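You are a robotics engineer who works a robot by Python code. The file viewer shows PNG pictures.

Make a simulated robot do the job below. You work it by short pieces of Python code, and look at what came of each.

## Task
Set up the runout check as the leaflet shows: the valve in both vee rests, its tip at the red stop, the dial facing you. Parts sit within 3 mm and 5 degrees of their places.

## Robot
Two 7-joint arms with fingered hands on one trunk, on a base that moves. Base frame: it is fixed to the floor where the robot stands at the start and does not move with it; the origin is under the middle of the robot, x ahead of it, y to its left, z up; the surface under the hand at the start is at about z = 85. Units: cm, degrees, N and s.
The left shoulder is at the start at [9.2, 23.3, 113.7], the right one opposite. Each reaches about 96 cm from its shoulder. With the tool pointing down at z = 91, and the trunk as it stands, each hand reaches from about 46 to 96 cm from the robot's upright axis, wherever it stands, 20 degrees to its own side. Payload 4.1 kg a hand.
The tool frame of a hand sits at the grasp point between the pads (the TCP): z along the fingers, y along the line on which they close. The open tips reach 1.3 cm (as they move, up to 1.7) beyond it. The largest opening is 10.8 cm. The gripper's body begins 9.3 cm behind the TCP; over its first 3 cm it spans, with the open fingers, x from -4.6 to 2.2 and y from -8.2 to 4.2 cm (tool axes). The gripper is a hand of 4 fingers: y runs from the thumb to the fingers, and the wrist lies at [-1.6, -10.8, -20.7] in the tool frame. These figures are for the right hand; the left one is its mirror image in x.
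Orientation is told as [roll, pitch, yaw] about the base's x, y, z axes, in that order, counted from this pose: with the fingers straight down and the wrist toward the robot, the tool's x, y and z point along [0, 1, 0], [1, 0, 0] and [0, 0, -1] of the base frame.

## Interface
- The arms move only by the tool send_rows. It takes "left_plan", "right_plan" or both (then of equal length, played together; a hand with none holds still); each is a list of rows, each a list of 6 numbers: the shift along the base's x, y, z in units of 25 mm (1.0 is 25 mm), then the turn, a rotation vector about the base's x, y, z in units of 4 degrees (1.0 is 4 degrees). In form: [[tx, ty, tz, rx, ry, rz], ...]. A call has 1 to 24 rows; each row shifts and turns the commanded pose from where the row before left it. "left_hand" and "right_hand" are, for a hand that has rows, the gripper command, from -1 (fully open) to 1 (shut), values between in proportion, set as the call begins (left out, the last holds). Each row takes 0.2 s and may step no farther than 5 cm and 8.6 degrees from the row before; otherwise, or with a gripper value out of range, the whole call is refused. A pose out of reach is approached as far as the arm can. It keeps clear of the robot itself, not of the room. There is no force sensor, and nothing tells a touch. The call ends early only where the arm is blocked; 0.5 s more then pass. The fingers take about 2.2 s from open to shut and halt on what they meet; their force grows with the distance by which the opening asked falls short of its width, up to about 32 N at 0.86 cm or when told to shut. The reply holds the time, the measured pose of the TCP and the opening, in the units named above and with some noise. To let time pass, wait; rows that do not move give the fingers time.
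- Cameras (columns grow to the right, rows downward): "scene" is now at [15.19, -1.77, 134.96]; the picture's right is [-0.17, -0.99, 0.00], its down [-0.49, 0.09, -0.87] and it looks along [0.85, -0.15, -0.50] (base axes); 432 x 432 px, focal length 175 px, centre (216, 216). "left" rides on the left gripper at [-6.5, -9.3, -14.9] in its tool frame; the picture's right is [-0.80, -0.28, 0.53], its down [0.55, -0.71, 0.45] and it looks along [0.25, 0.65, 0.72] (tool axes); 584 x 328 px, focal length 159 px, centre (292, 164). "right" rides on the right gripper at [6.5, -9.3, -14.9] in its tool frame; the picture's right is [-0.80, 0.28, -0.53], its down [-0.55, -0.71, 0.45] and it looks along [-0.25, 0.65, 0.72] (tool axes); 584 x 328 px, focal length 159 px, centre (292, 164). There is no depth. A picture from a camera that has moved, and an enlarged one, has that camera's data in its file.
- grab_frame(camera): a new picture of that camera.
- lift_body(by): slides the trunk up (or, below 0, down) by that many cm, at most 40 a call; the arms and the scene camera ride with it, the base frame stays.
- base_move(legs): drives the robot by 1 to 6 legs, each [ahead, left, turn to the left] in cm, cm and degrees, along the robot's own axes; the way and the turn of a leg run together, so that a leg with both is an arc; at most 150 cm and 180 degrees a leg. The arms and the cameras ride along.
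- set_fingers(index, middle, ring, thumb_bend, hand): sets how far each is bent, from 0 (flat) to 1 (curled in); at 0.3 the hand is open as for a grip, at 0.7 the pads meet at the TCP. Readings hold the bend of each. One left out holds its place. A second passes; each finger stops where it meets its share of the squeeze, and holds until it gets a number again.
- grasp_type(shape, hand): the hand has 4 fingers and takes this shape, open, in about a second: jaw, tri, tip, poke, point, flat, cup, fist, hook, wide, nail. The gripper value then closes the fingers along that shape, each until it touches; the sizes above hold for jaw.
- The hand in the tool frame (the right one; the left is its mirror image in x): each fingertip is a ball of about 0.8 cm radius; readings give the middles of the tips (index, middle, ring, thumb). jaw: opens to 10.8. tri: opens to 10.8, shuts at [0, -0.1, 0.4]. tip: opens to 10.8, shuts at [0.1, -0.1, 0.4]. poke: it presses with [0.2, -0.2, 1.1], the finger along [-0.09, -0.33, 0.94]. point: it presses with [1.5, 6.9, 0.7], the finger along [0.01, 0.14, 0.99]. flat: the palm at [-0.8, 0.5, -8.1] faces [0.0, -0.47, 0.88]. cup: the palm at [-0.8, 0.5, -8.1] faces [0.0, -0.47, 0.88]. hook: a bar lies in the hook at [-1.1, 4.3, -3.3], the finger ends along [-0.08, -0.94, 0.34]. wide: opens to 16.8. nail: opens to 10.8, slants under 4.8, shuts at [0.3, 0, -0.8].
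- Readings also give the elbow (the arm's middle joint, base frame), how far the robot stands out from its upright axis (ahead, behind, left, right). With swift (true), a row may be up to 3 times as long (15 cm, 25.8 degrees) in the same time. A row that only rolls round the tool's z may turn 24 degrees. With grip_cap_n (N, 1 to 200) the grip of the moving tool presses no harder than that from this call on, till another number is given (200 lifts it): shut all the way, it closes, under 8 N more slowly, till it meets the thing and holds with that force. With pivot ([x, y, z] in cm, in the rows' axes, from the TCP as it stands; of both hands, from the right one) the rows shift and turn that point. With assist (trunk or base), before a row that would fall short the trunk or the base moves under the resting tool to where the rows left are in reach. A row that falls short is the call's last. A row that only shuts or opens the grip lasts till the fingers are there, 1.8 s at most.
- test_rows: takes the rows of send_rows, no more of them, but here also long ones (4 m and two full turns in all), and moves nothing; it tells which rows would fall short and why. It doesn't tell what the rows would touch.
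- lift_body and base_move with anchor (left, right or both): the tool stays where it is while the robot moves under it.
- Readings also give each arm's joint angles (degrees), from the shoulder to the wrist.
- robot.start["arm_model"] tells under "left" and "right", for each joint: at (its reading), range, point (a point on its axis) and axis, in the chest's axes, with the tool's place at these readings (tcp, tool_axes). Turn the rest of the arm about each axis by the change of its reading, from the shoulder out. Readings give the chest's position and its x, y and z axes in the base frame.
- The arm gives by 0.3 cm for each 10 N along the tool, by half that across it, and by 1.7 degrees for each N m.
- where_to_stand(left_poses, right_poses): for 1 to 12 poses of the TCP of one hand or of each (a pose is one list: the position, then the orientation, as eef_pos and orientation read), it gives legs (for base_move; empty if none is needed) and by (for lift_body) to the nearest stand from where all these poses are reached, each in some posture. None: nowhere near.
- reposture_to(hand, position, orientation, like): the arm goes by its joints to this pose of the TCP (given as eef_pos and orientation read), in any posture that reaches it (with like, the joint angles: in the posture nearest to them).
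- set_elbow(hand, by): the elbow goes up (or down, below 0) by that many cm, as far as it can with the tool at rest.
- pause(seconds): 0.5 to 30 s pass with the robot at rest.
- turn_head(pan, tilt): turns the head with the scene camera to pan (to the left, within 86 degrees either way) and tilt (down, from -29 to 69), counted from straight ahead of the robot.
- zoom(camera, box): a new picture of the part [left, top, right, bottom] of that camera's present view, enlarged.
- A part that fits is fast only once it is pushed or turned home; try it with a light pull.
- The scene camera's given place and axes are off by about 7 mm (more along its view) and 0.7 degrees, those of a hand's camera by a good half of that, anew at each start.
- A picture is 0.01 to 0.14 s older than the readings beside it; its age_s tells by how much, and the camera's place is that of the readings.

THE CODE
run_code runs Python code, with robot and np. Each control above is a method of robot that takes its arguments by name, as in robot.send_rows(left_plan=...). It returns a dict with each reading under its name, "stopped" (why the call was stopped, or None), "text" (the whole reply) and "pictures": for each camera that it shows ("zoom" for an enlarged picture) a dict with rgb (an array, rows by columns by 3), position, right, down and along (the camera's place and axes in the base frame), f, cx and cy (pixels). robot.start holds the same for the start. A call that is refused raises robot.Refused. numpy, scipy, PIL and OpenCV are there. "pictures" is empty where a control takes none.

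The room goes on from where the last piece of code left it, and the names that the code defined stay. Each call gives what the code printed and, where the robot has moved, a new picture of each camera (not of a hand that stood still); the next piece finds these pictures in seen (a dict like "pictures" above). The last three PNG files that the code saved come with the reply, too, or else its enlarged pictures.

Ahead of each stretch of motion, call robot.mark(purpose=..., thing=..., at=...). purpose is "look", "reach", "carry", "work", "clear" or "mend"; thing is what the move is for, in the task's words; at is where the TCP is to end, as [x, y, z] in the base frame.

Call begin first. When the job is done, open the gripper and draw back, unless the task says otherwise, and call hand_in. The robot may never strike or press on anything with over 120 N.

Request:
begin()

```text
The code runs in /workdir/runs/start0.
clock: 0.0
left_eef_pos: [66.99, 13.45, 116.67]
left_orientation: [0.2, 0.1, 0.0]
left_opening: 10.73
left_shape: jaw
left_bend: [0.3, 0.3, 0.3, 0.3]
left_fingertips: [[-0.83, 6.07, 0.38], [1.0, 6.1, 0.42], [2.81, 6.2, 0.03], [0.68, -6.18, 0.27]]
left_joint angles: [84.7, 48.0, -42.1, 107.2, 65.9, -106.4, 66.0]
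left_elbow: [43.13, 40.46, 117.85]
right_eef_pos: [52.43, -28.37, 120.54]
right_orientation: [0.0, 0.0, 0.1]
right_opening: 10.76
right_shape: jaw
right_bend: [0.3, 0.3, 0.3, 0.3]
right_fingertips: [[0.98, 6.06, 0.45], [-0.98, 6.18, 0.38], [-2.77, 6.14, -0.02], [-0.65, -6.05, 0.24]]
right_joint angles: [79.6, 76.8, -26.8, 105.8, -95.8, 105.7, -135.9]
right_elbow: [29.82, -54.46, 121.84]
trunk travel left (down, up): [-62.5, 31.5]
robot x, y, heading: [-0.28, -0.03, 0.1]
stands out: [75.1, 28.9, 48.2, 62.8]
chest position: [0.58, -0.16, 111.69]
chest axes: [[1.0, 0.0, -0.0042], [0.0, 1.0, 0.0008], [0.0042, -0.0008, 1.0]]
head pan, tilt: [-9.8, 29.9]
at 0 s; pictures: scene, right, left
```

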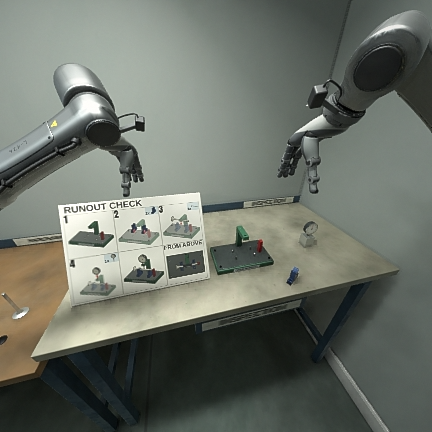

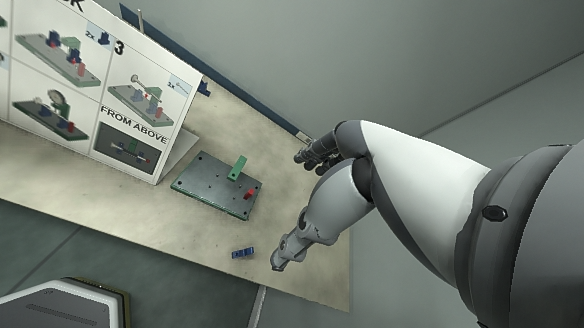

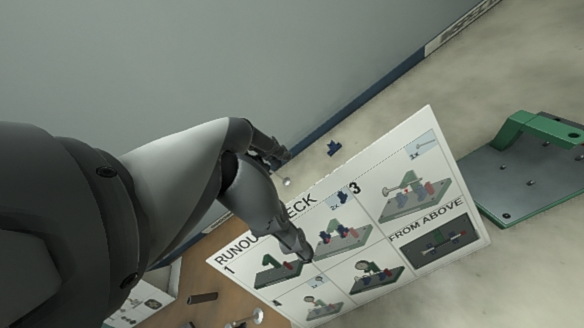

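```python
from PIL import Image
import os
def save(p,name,scale=1):
    im=Image.fromarray(np.asarray(p['rgb']).astype(np.uint8))
    if scale!=1: im=im.resize((int(im.width*scale),int(im.height*scale)),Image.LANCZOS)
    im.save(name)
print(robot.start.keys())
z=robot.zoom(camera='scene',box=[55,185,215,315])
print(z['text'])
p=z['pictures']['zoom']; print({k:v for k,v in p.items() if k!='rgb'}, p['rgb'].shape)
save(p,'a.png',2)
z=robot.zoom(camera='scene',box=[200,200,330,300]); save(z['pictures']['zoom'],'b.png',2)
z=robot.zoom(camera='scene',box=[0,230,100,380]); save(z['pictures']['zoom'],'c.png',2)
print(robot.start['arm_model'])
```

```text
dict_keys(['stopped', 'text', 'clock', 'left_eef_pos', 'left_orientation', 'left_opening', 'left_shape', 'left_bend', 'left_fingertips', 'left_joint angles', 'left_elbow', 'right_eef_pos', 'right_orientation', 'right_opening', 'right_shape', 'right_bend', 'right_fingertips', 'right_joint angles', 'right_elbow', 'trunk travel left (down, up)', 'robot x, y, heading', 'stands out', 'chest position', 'chest axes', 'head pan, tilt', 'pictures', 'arm_model'])
2.70 times; it has an f, cx and cy of its own
{'position': array([ 15.19,  -1.77, 134.96]), 'right': array([-0.1708, -0.9853,  0.    ]), 'down': array([-0.4942,  0.0857, -0.8651]), 'along': array([ 0.8524, -0.1478, -0.5016]), 'f': 471.9, 'cx': 434.7, 'cy': 124.2, 'age_s': 0.08} (432, 432, 3)
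{'left': {'at': [84.67, 47.98, -42.14, 107.17, 65.92, -106.37, 66.05], 'range': [[-66.0, 170.0], [-23.0, 147.0], [-147.0, 147.0], [2.0, 144.0], [-164.0, 164.0], [-115.0, 115.0], [-172.0, 172.0]], 'point': [[6.53, 16.65, 0.05], [8.69, 23.43, 1.93], [18.51, 29.32, 2.83], [42.71, 40.67, 6.53], [47.13, 32.25, 12.11], [54.96, 15.22, 26.08], [58.3, 15.22, 21.71]], 'axis': [[0.0012, -0.9556, -0.2948], [0.0889, -0.2935, 0.9518], [-0.855, -0.5127, -0.0783], [0.3193, -0.4013, -0.8585], [-0.1381, 0.8766, -0.4611], [-0.7258, -0.4063, -0.5551], [-0.6077, 0.0005, 0.7942]], 'slides': [False, False, False, False, False, False, False], 'tcp': [65.93, 13.59, 5.46], 'tool_axes': [[0.0, 1.0, -0.0006], [1.0, 0.0, 0.0074], [0.0074, -0.0006, -1.0]]}, 'right': {'at': [79.64, 76.84, -26.77, 105.75, -95.76, 105.66, -135.89], 'range': [[-66.0, 170.0], [-23.0, 147.0], [-147.0, 147.0], [2.0, 144.0], [-164.0, 164.0], [-115.0, 115.0], [-172.0, 172.0]], 'point': [[6.53, -16.48, 0.07], [8.66, -23.31, 1.79], [14.36, -33.09, 3.75], [29.37, -54.46, 10.57], [35.4, -49.56, 18.39], [40.44, -29.83, 29.86], [43.78, -29.83, 25.49]], 'axis': [[-0.0012, -0.9551, 0.2963], [-0.1758, -0.2914, -0.9403], [0.4964, -0.8511, 0.171], [-0.6798, -0.2586, 0.6863], [0.3849, 0.6708, 0.6339], [-0.553, 0.7175, -0.4235], [0.6077, -0.0005, -0.7942]], 'slides': [False, False, False, False, False, False, False], 'tcp': [51.41, -28.22, 9.24], 'tool_axes': [[-0.0002, 1.0, -0.0008], [1.0, 0.0002, 0.0073], [0.0073, -0.0008, -1.0]]}}
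at 0 s; pictures: a.png, b.png, c.png
```

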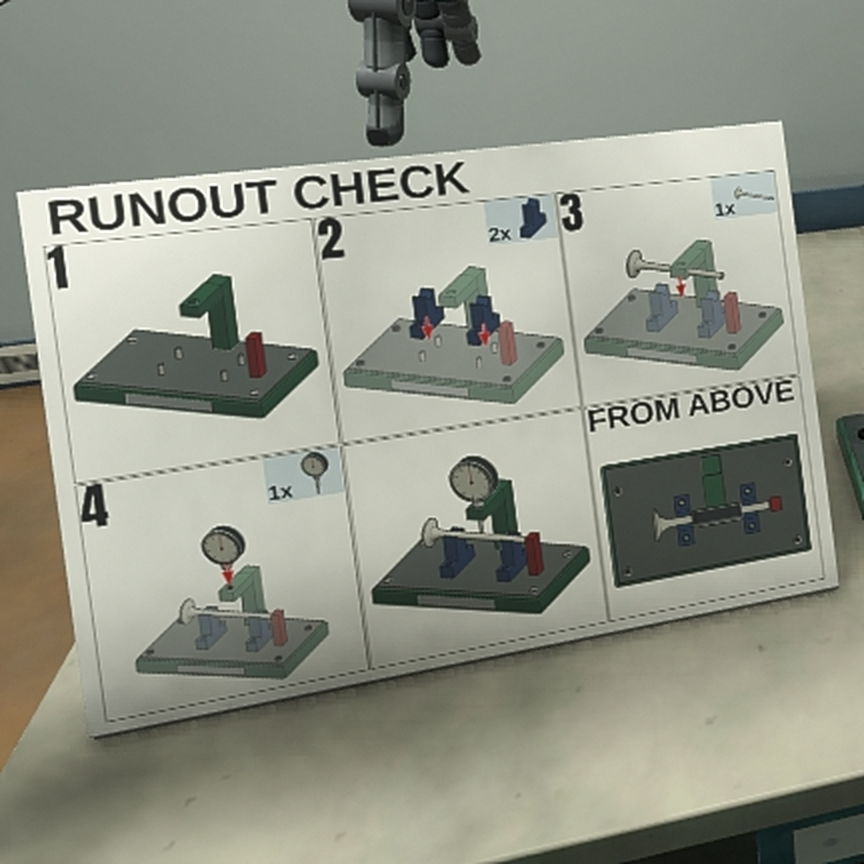

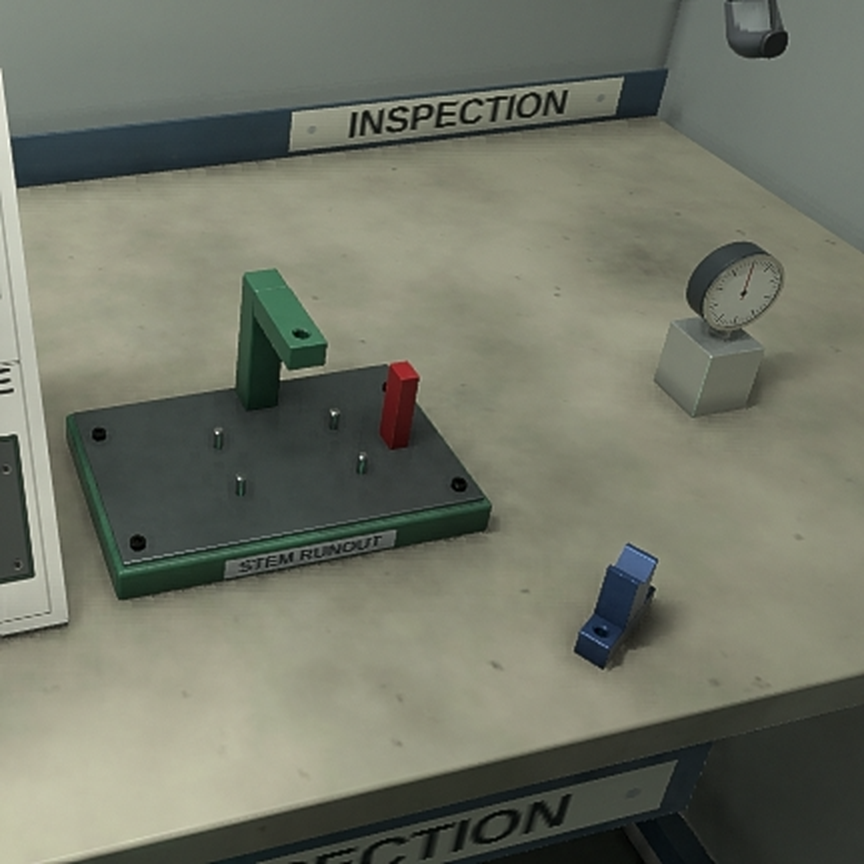

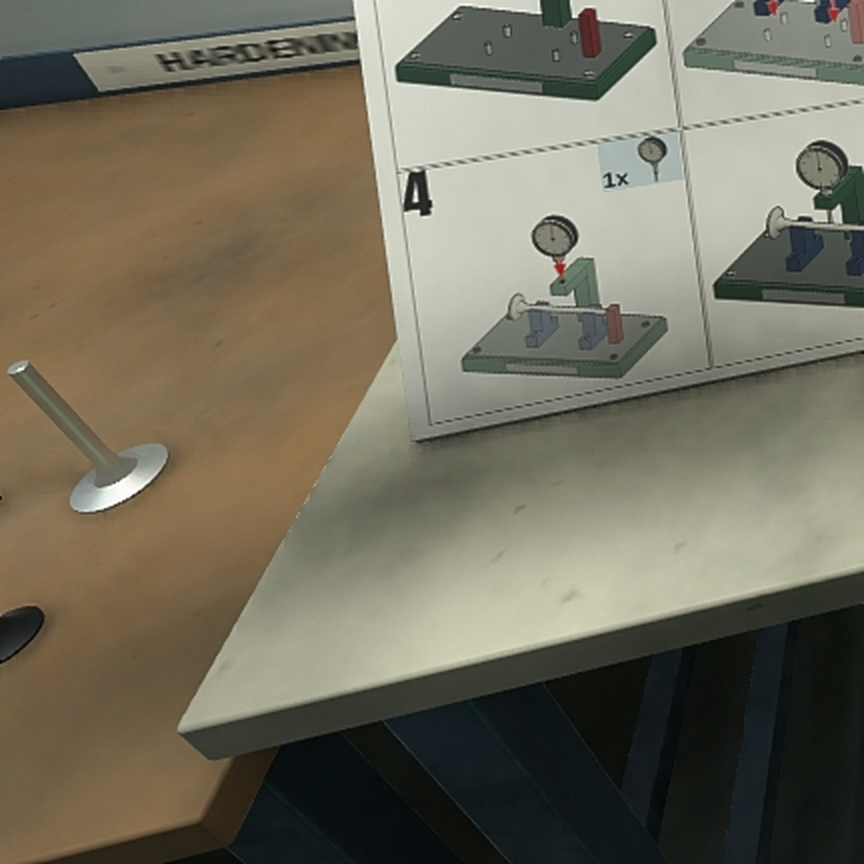

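```python
z=robot.zoom(camera='left',box=[255,120,365,210]); save(z['pictures']['zoom'],'a.png',2)
z=robot.zoom(camera='left',box=[90,228,290,328]); save(z['pictures']['zoom'],'b.png',2)
z=robot.zoom(camera='right',box=[100,0,240,120]); save(z['pictures']['zoom'],'c.png',2)
```

```text
at 0 s; pictures: a.png, b.png, c.png
```

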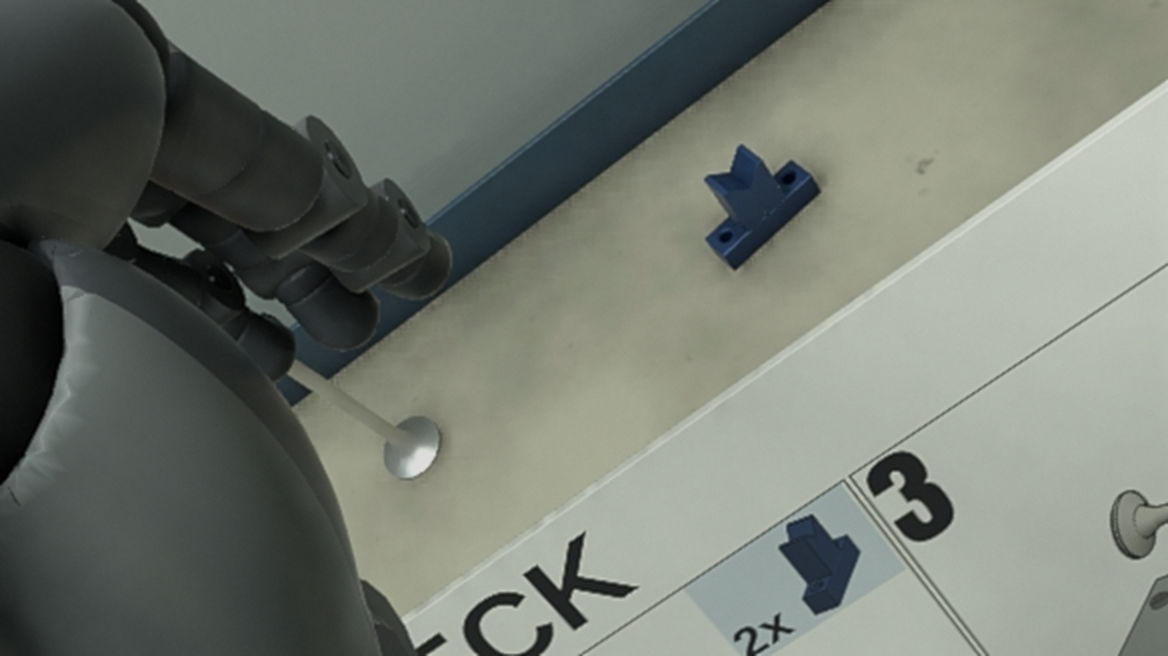

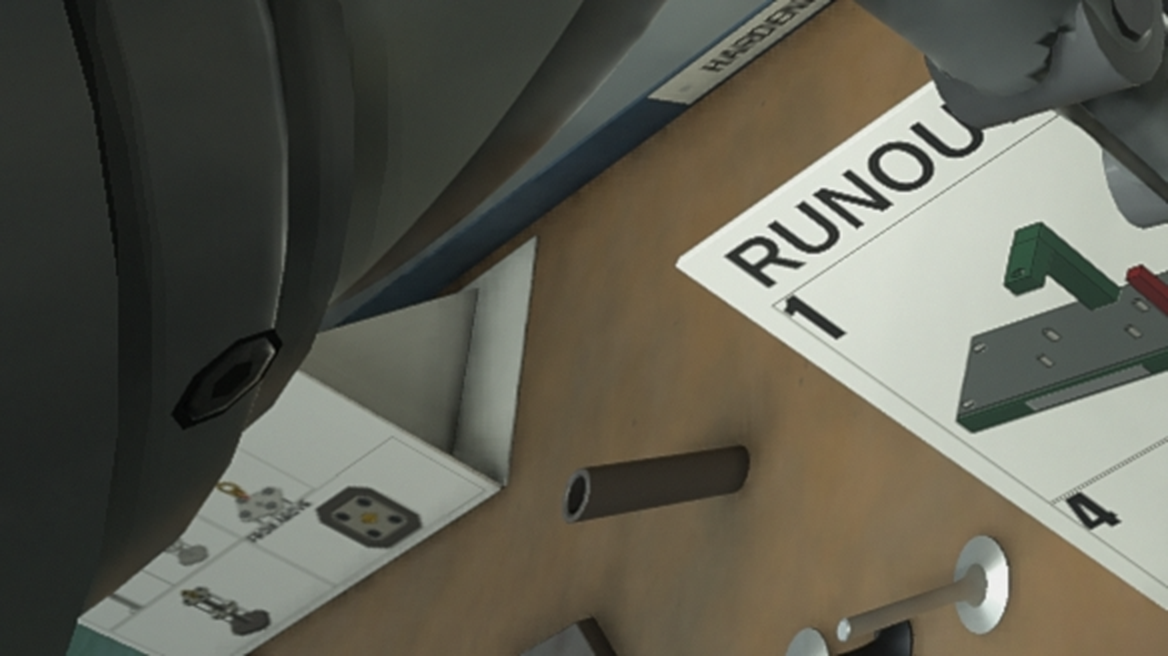

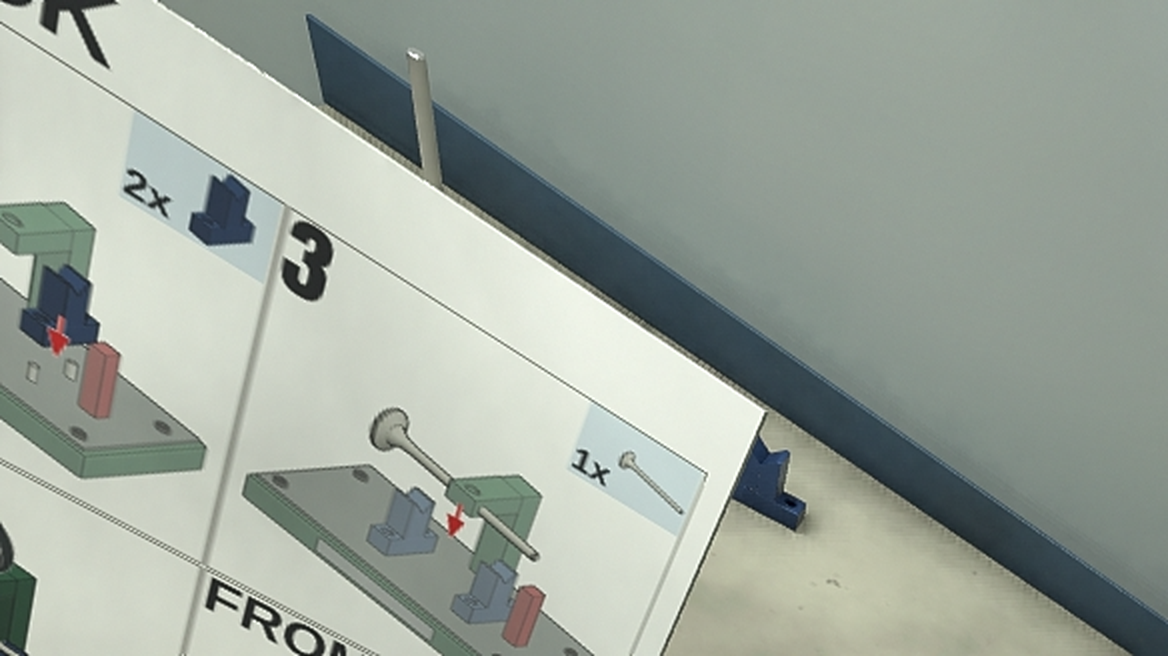

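```python
z=robot.zoom(camera='scene',box=[160,238,212,290]); save(z['pictures']['zoom'],'a.png',2)
z=robot.zoom(camera='scene',box=[115,243,170,298]); save(z['pictures']['zoom'],'b.png',2)
z=robot.zoom(camera='scene',box=[112,192,204,252]); save(z['pictures']['zoom'],'c.png',2)
```

```text
at 0 s; pictures: a.png, b.png, c.png
```

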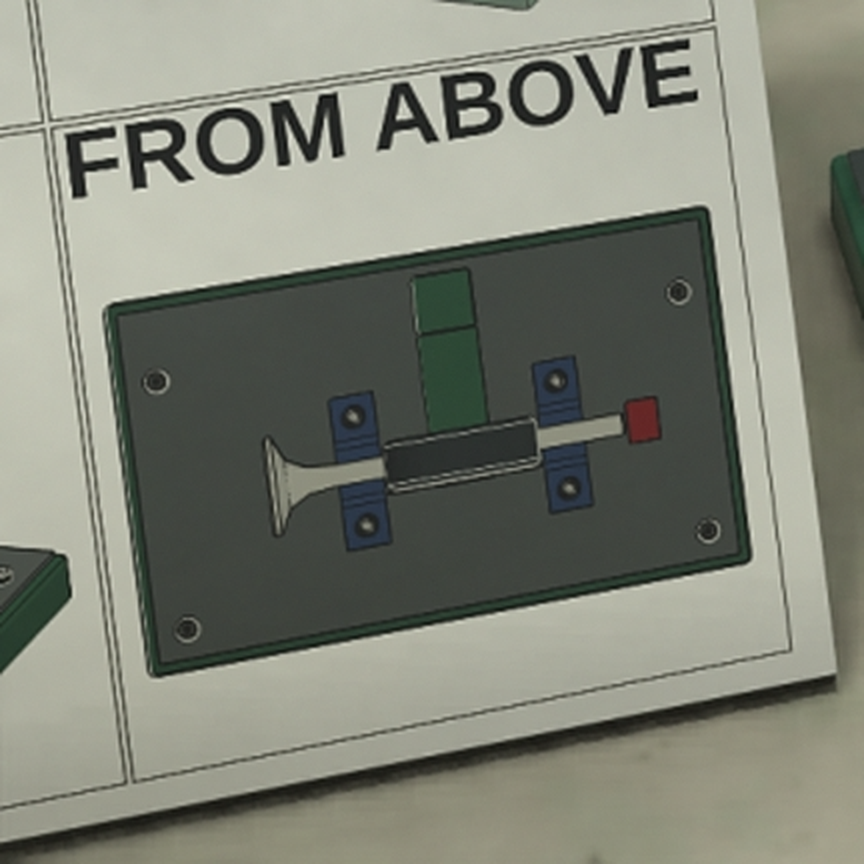

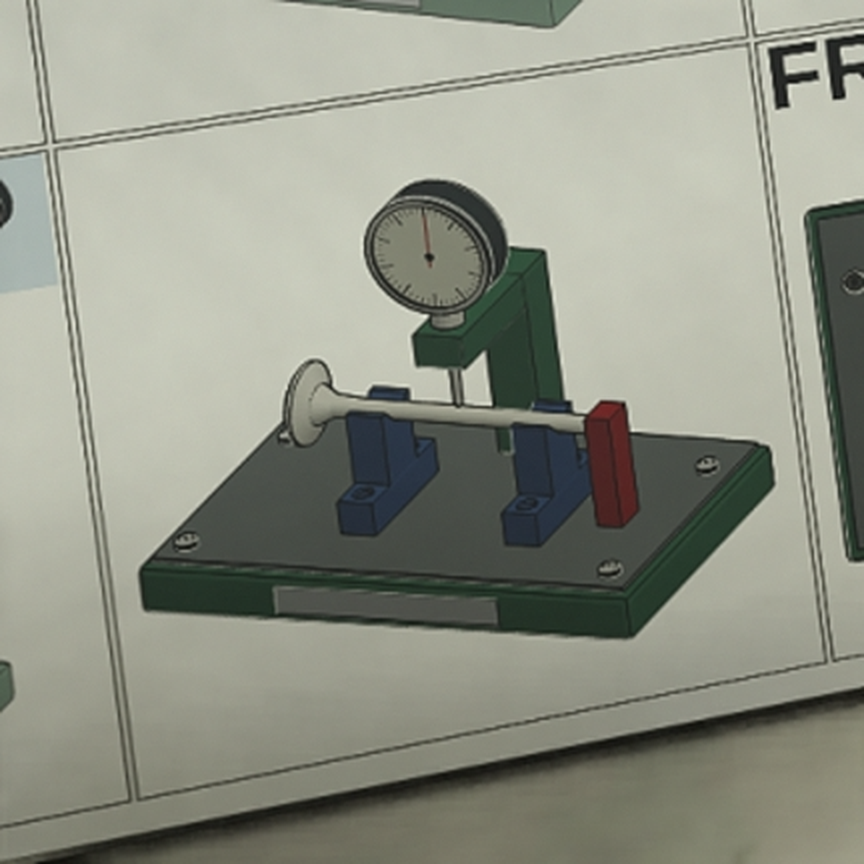

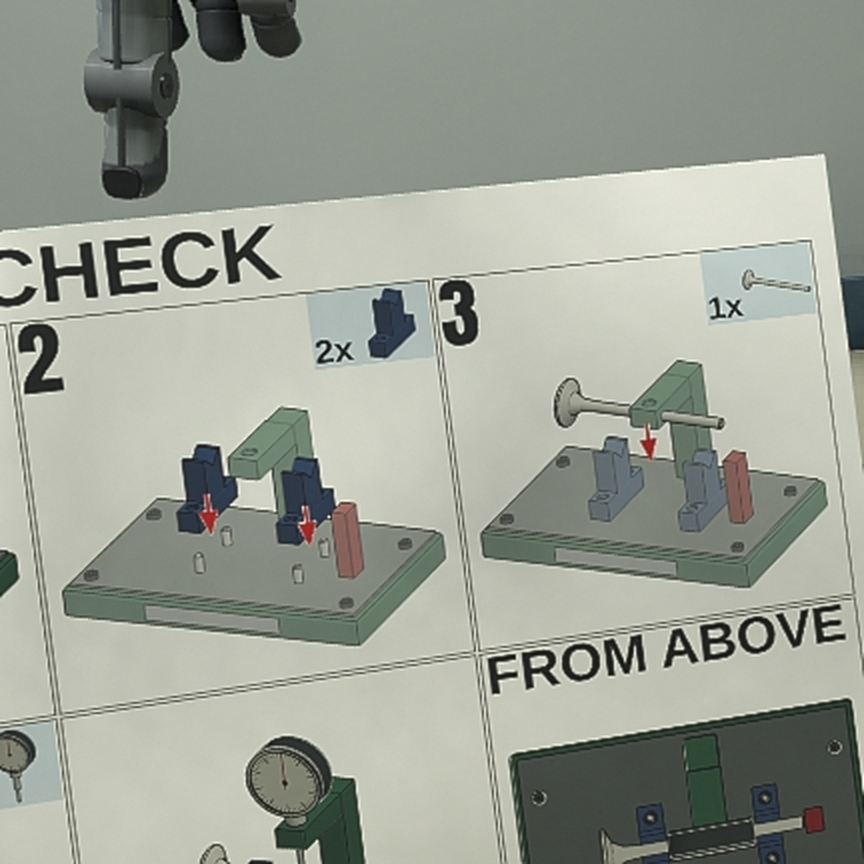

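```python
import cv2, pickle
from scipy.spatial.transform import Rotation as Rot
from scipy.optimize import least_squares
np.set_printoptions(precision=2,suppress=True,linewidth=160)
P={}
def Z(name,cam,box,scale=2,fn=None):
    z=robot.zoom(camera=cam,box=box); p=z['pictures']['zoom']; P[name]=p
    save(p,fn or (name+'.png'),scale); return p
def ray(p,u,v,s=2):
    # u,v in the picture saved at scale s
    u=(u+0.5)/s-0.5; v=(v+0.5)/s-0.5
    d=np.array(p['along'])+np.array(p['right'])*(u-p['cx'])/p['f']+np.array(p['down'])*(v-p['cy'])/p['f']
    return np.array(p['position'],float),d/np.linalg.norm(d)
def onz(p,u,v,z,s=2):
    o,d=ray(p,u,v,s); return o+d*(z-o[2])/d[2]
def tri(*rs):
    A=np.zeros((3,3));b=np.zeros(3)
    for o,d in rs:
        M=np.eye(3)-np.outer(d,d);A+=M;b+=M@o
    x=np.linalg.solve(A,b)
    return x,[round(float(np.linalg.norm(np.cross(x-o,d))),2) for o,d in rs]
def proj(p,X,s=2):
    X=np.asarray(X,float)-np.array(p['position']); 
    zc=X@np.array(p['along'])
    u=p['cx']+p['f']*(X@np.array(p['right']))/zc; v=p['cy']+p['f']*(X@np.array(p['down']))/zc
    return np.stack([(u+0.5)*s-0.5,(v+0.5)*s-0.5],-1)
p=Z('s_fix','scene',[206,215,278,287]); print({k:v for k,v in p.items() if k!='rgb'})
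p=Z('r_fix','right',[160,145,276,225]); print({k:v for k,v in p.items() if k!='rgb'})
p=Z('l_fix','left',[444,100,584,235]); print({k:v for k,v in p.items() if k!='rgb'})
```

```text
{'position': array([ 15.19,  -1.77, 134.96]), 'right': array([-0.17, -0.99,  0.  ]), 'down': array([-0.49,  0.09, -0.87]), 'along': array([ 0.85, -0.15, -0.5 ]), 'f': 1048.6, 'cx': 60.0, 'cy': 6.0, 'age_s': 0.08}
{'position': array([ 43.15, -21.87, 135.36]), 'right': array([ 0.28, -0.8 ,  0.53]), 'down': array([-0.71, -0.55, -0.45]), 'along': array([ 0.65, -0.25, -0.72]), 'f': 652.5, 'cx': 595.4, 'cy': 77.9, 'age_s': 0.103}
{'position': array([ 57.67,   6.85, 131.54]), 'right': array([-0.28, -0.8 , -0.53]), 'down': array([-0.71,  0.55, -0.45]), 'along': array([ 0.65,  0.25, -0.72]), 'f': 386.7, 'cx': -125.5, 'cy': 155.5, 'age_s': 0.1}
at 0 s; pictures: s_fix.png, r_fix.png, l_fix.png
```

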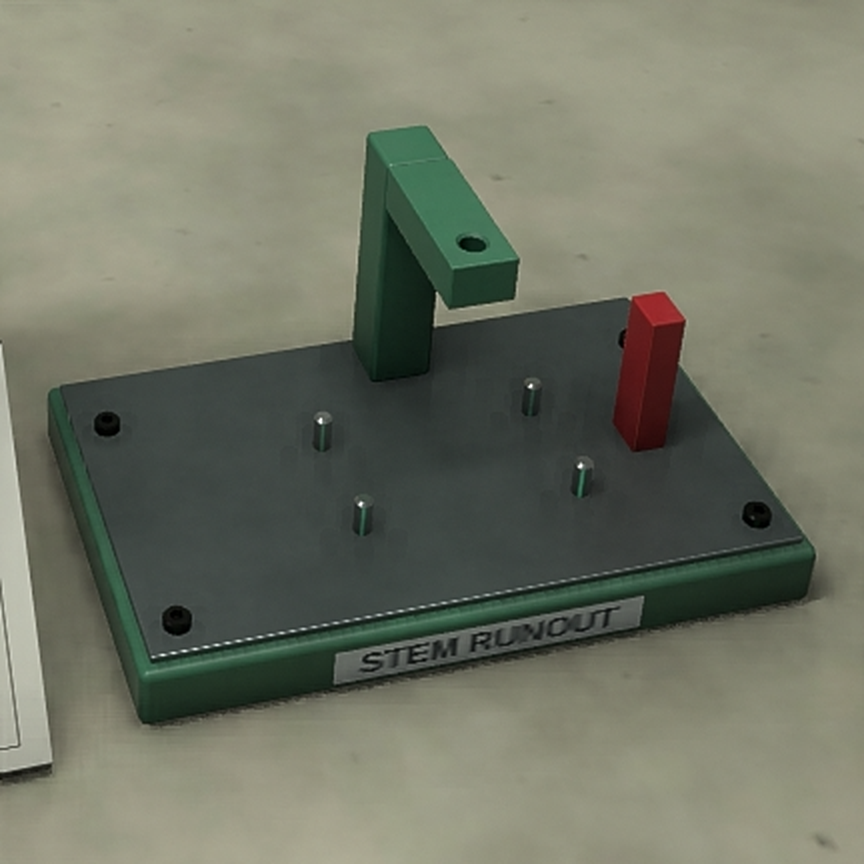

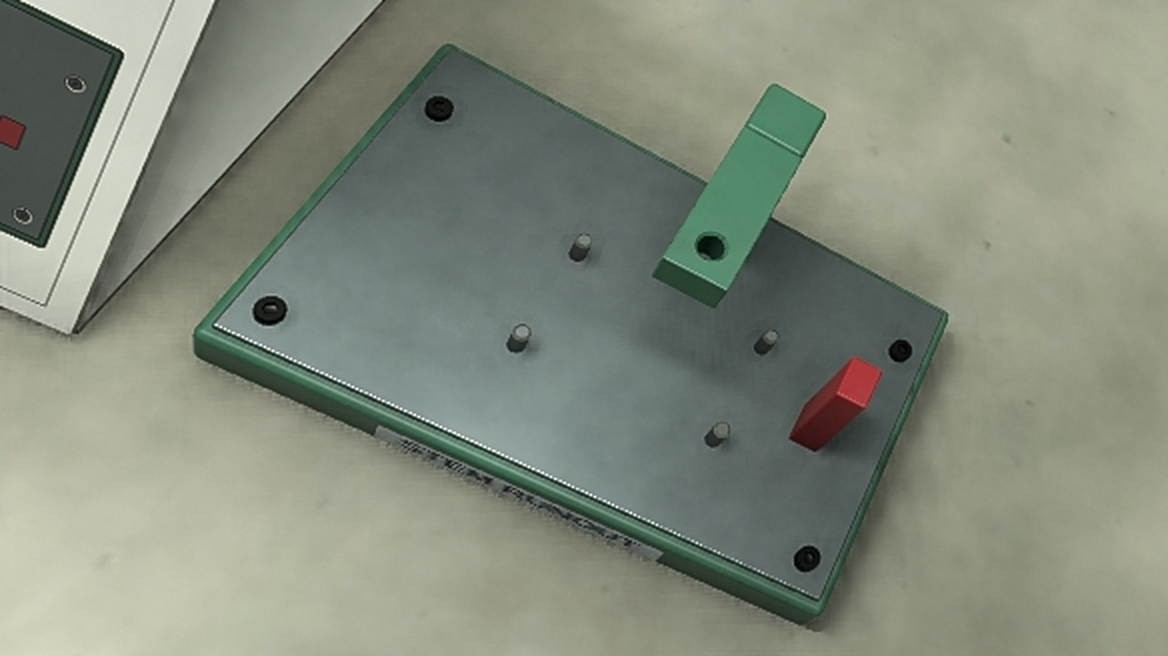

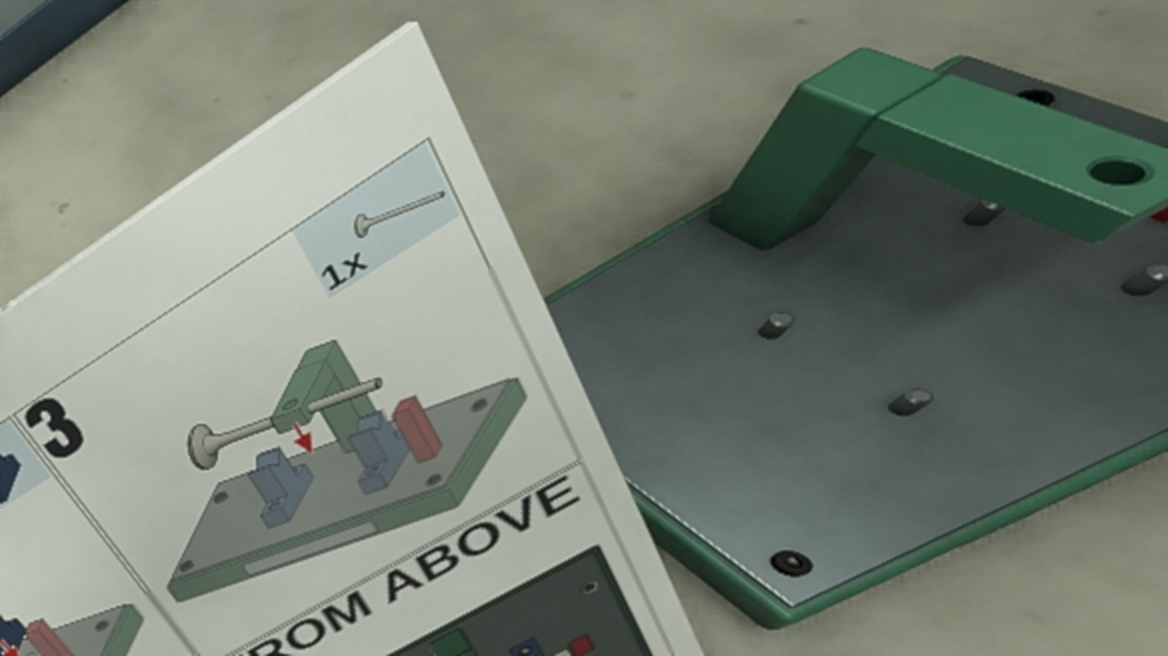

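```python
def ray(p,u,v,s=2):
    u=u/s; v=v/s
    d=np.array(p['along'])+np.array(p['right'])*(u-p['cx'])/p['f']+np.array(p['down'])*(v-p['cy'])/p['f']
    return np.array(p['position'],float),d/np.linalg.norm(d)
def proj(p,X,s=2):
    X=np.asarray(X,float)-np.array(p['position']); 
    zc=X@np.array(p['along'])
    u=p['cx']+p['f']*(X@np.array(p['right']))/zc; v=p['cy']+p['f']*(X@np.array(p['down']))/zc
    return np.stack([u*s,v*s],-1)
obs={
'pinLF':{'s_fix':(363,500),'r_fix':(521,332),'l_fix':(919,396)},
'pinLB':{'s_fix':(323,416),'r_fix':(583,241),'l_fix':(781,319)},
'pinRF':{'s_fix':(583,462),'r_fix':(722,429),'l_fix':(1158,272)},
'pinRB':{'s_fix':(532,383),'r_fix':(770,337)},
'hole':{'s_fix':(472,243),'r_fix':(711,246),'l_fix':(1119,171)},
'scrLF':{'s_fix':(177,616),'r_fix':(270,309),'l_fix':(793,562)},
'scrLB':{'s_fix':(107,420),'r_fix':(440,106)},
'scrRF':{'s_fix':(757,511),'r_fix':(808,557)},
'plLF':{'s_fix':(151,657),'r_fix':(215,325),'l_fix':(792,605)},
'plRF':{'s_fix':(803,540),'r_fix':(818,598)},
'armTLF':{'s_fix':(452,268),'r_fix':(662,259),'l_fix':(1132,217)},
'armBLF':{'s_fix':(449,308),'r_fix':(653,275),'l_fix':(1097,241)},
'armTRF':{'s_fix':(519,260),'r_fix':(725,291)},
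'stopTLF':{'s_fix':(649,325),'r_fix':(838,394)},
'stopTRF':{'s_fix':(685,320),'r_fix':(864,406)},
'stopTLB':{'s_fix':(631,296),'r_fix':(856,358)},
'stopBLF':{'s_fix':(633,451),'r_fix':(790,437)},
'postTLB':{'s_fix':(368,133),'r_fix':(773,84),'l_fix':(802,85)},
}
for k,o in obs.items():
    print(k,*tri(*[ray(P[n],*uv) for n,uv in o.items()]), '| r+l', tri(ray(P['r_fix'],*o['r_fix']),ray(P['l_fix'],*o['l_fix']))[0] if 'l_fix' in o else '')
Z('s_v1','scene',[272,255,314,297]); Z('r_v1','right',[210,232,276,272]); Z('s_dial','scene',[285,210,333,258])
```

```text
pinLF [ 61.52 -17.67  88.99] [0.45, 0.51, 0.24] | r+l [ 61.58 -17.98  87.95]
pinLB [ 65.49 -17.43  88.99] [0.47, 0.52, 0.24] | r+l [ 65.63 -17.74  87.92]
pinRF [ 62.01 -25.03  88.92] [0.49, 0.53, 0.33] | r+l [ 62.09 -25.52  87.75]
pinRB [ 65.61 -24.76  89.5 ] [0.47, 0.47] | r+l 
hole [ 63.76 -21.24  96.75] [0.45, 0.46, 0.25] | r+l [ 63.85 -21.59  95.93]
scrLF [ 58.64 -11.2   88.12] [0.43, 0.51, 0.23] | r+l [ 58.64 -11.37  87.04]
scrLB [ 67.36 -10.74  88.44] [0.43, 0.43] | r+l 
scrRF [ 59.47 -29.95  88.81] [0.44, 0.44] | r+l 
plLF [ 57.58 -10.24  87.71] [0.45, 0.53, 0.24] | r+l [ 57.55 -10.4   86.58]
plRF [ 58.53 -31.07  88.34] [0.4, 0.4] | r+l 
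armTLF [ 62.6  -20.24  96.74] [0.49, 0.51, 0.27] | r+l [ 62.68 -20.6   95.83]
armBLF [ 62.64 -20.28  95.29] [0.44, 0.46, 0.23] | r+l [ 62.7  -20.62  94.46]
armTRF [ 62.41 -22.37  97.22] [0.42, 0.42] | r+l 
stopTLF [ 63.16 -27.36  93.51] [0.52, 0.52] | r+l 
stopTRF [ 63.12 -28.4   93.65] [0.41, 0.41] | r+l 
stopTLB [ 64.61 -27.32  93.54] [0.5, 0.5] | r+l 
stopBLF [ 63.1  -27.38  88.41] [0.43, 0.43] | r+l 
postTLB [ 70.21 -19.84  96.71] [0.47, 0.46, 0.22] | r+l [ 70.39 -20.18  95.93]
at 0 s; pictures: s_v1.png, r_v1.png, s_dial.png
```

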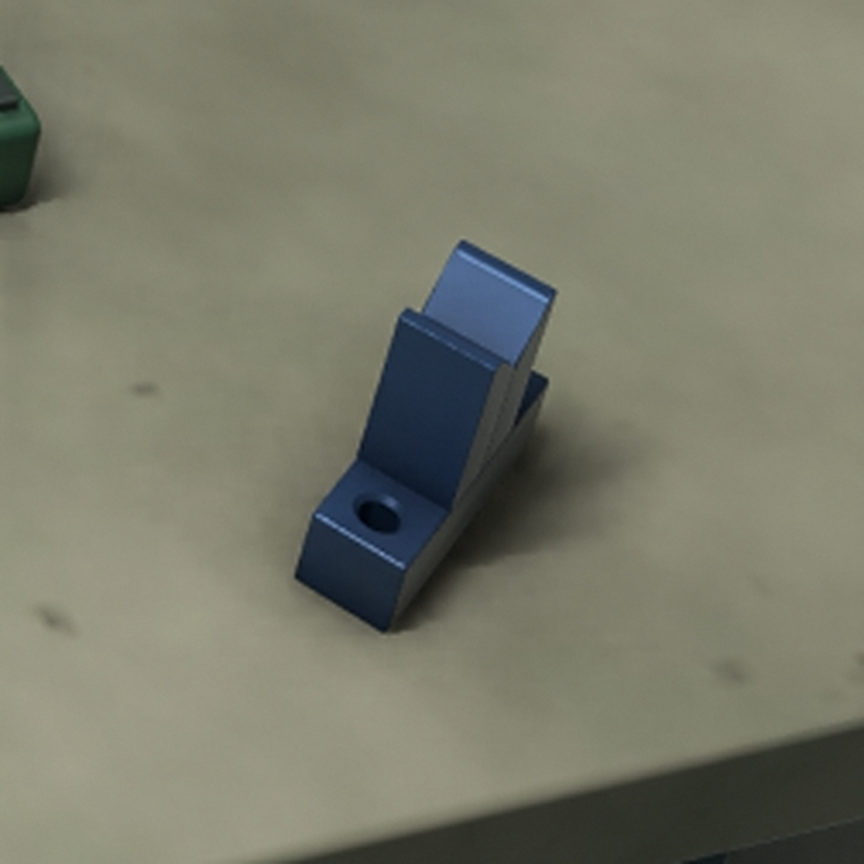

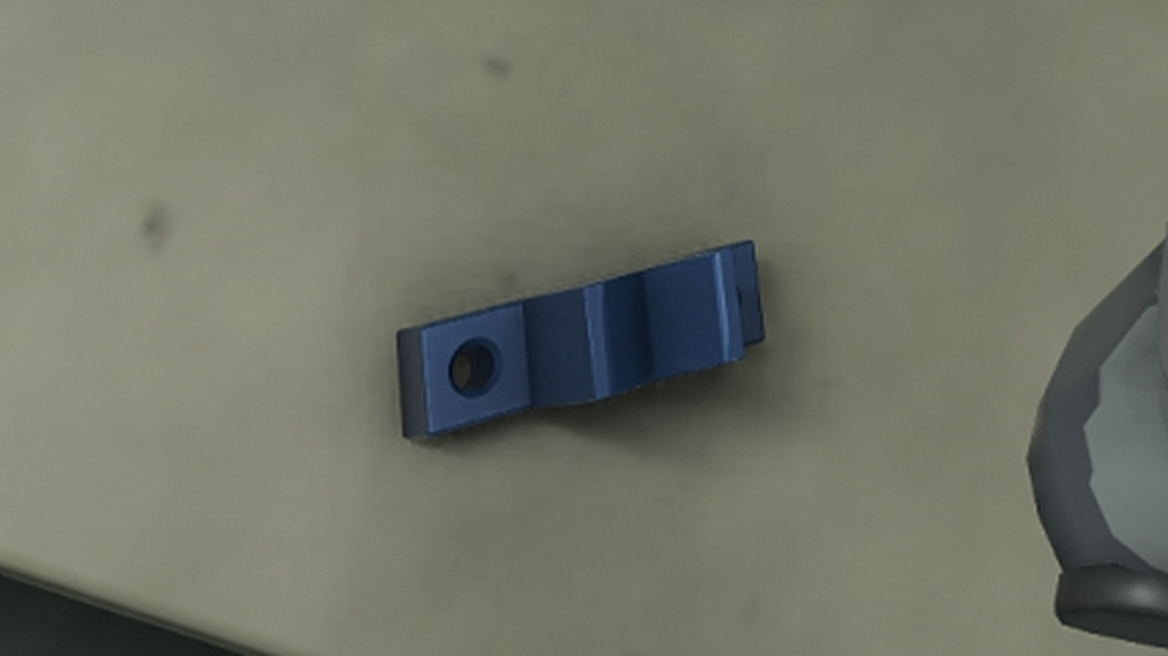

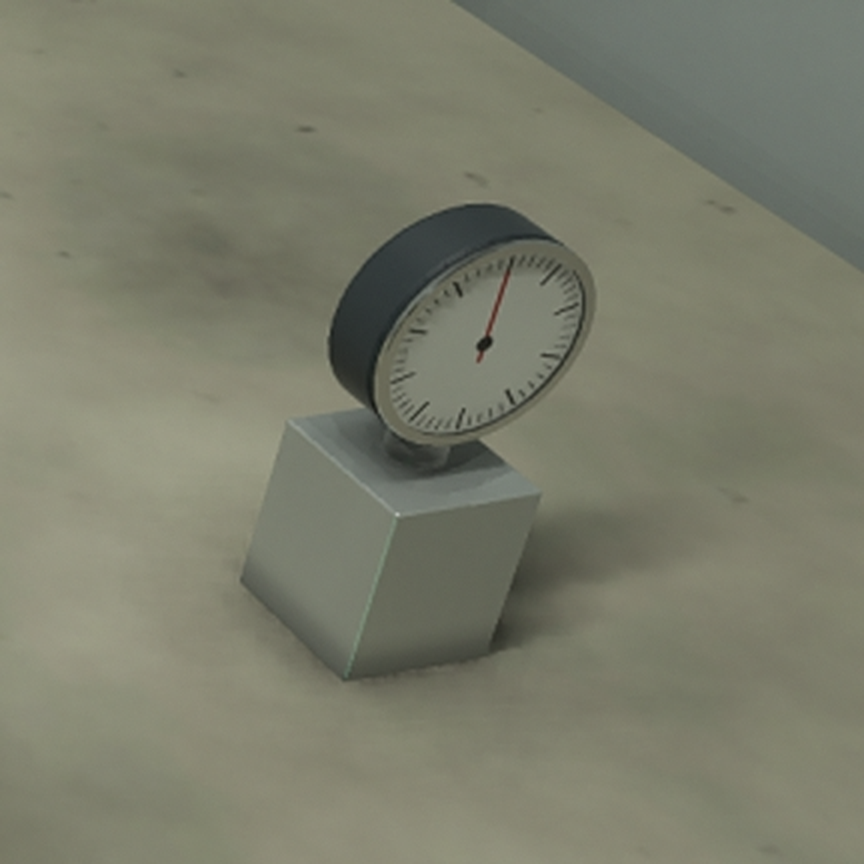

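```python
for k in ['scene','left','right']: P[k+'0']=robot.start['pictures'][k]
Z('l_v2','left',[305,130,365,166]); Z('l_valve','left',[250,155,320,195]); Z('r_valve','right',[110,0,220,100])
```

```text
at 0 s; pictures: l_v2.png, l_valve.png, r_valve.png
```

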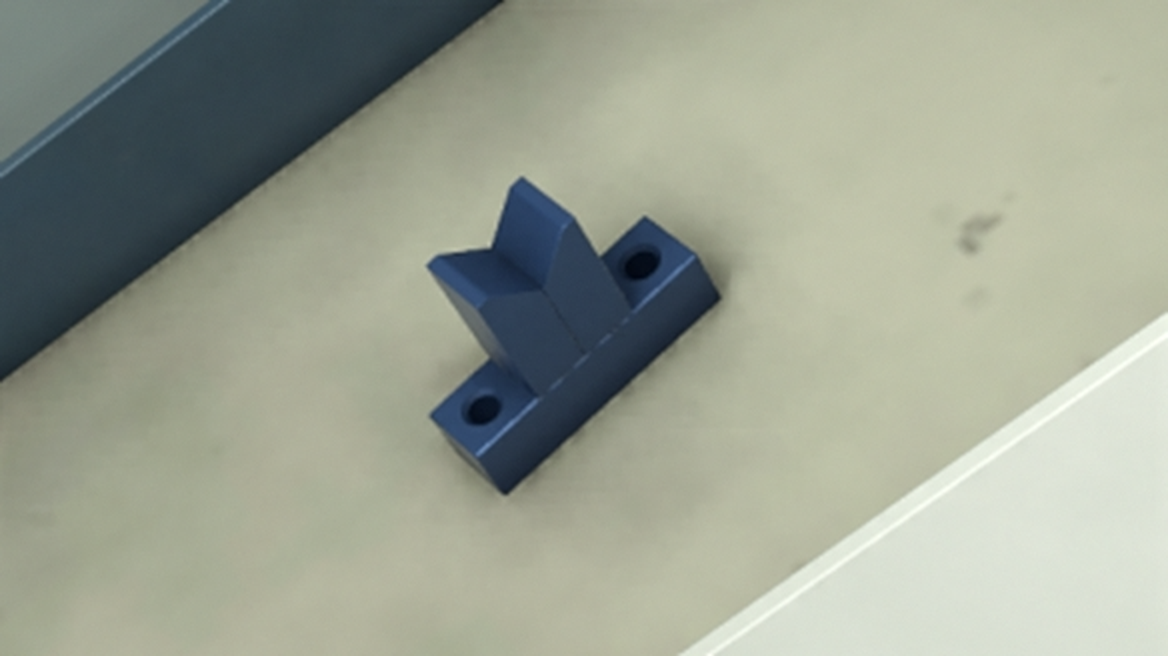

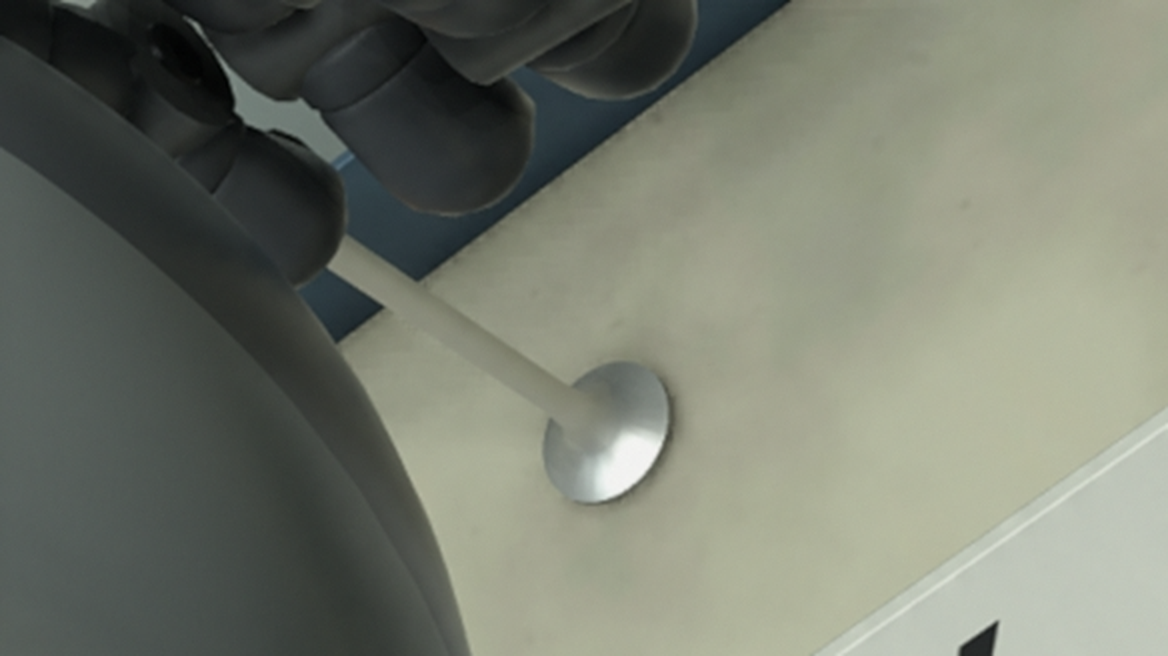

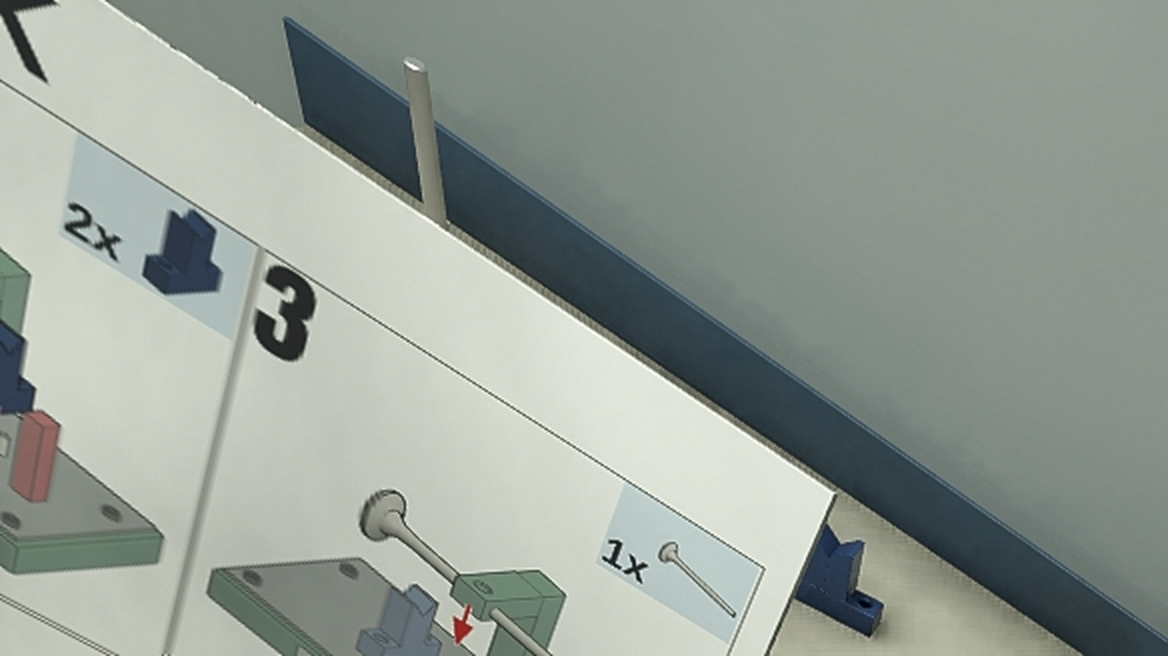

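```python
save(P['scene0'],'a.png',2);save(P['left0'],'b.png',2);save(P['right0'],'c.png',2)
```

```text
at 0 s; pictures: a.png, b.png, c.png
```

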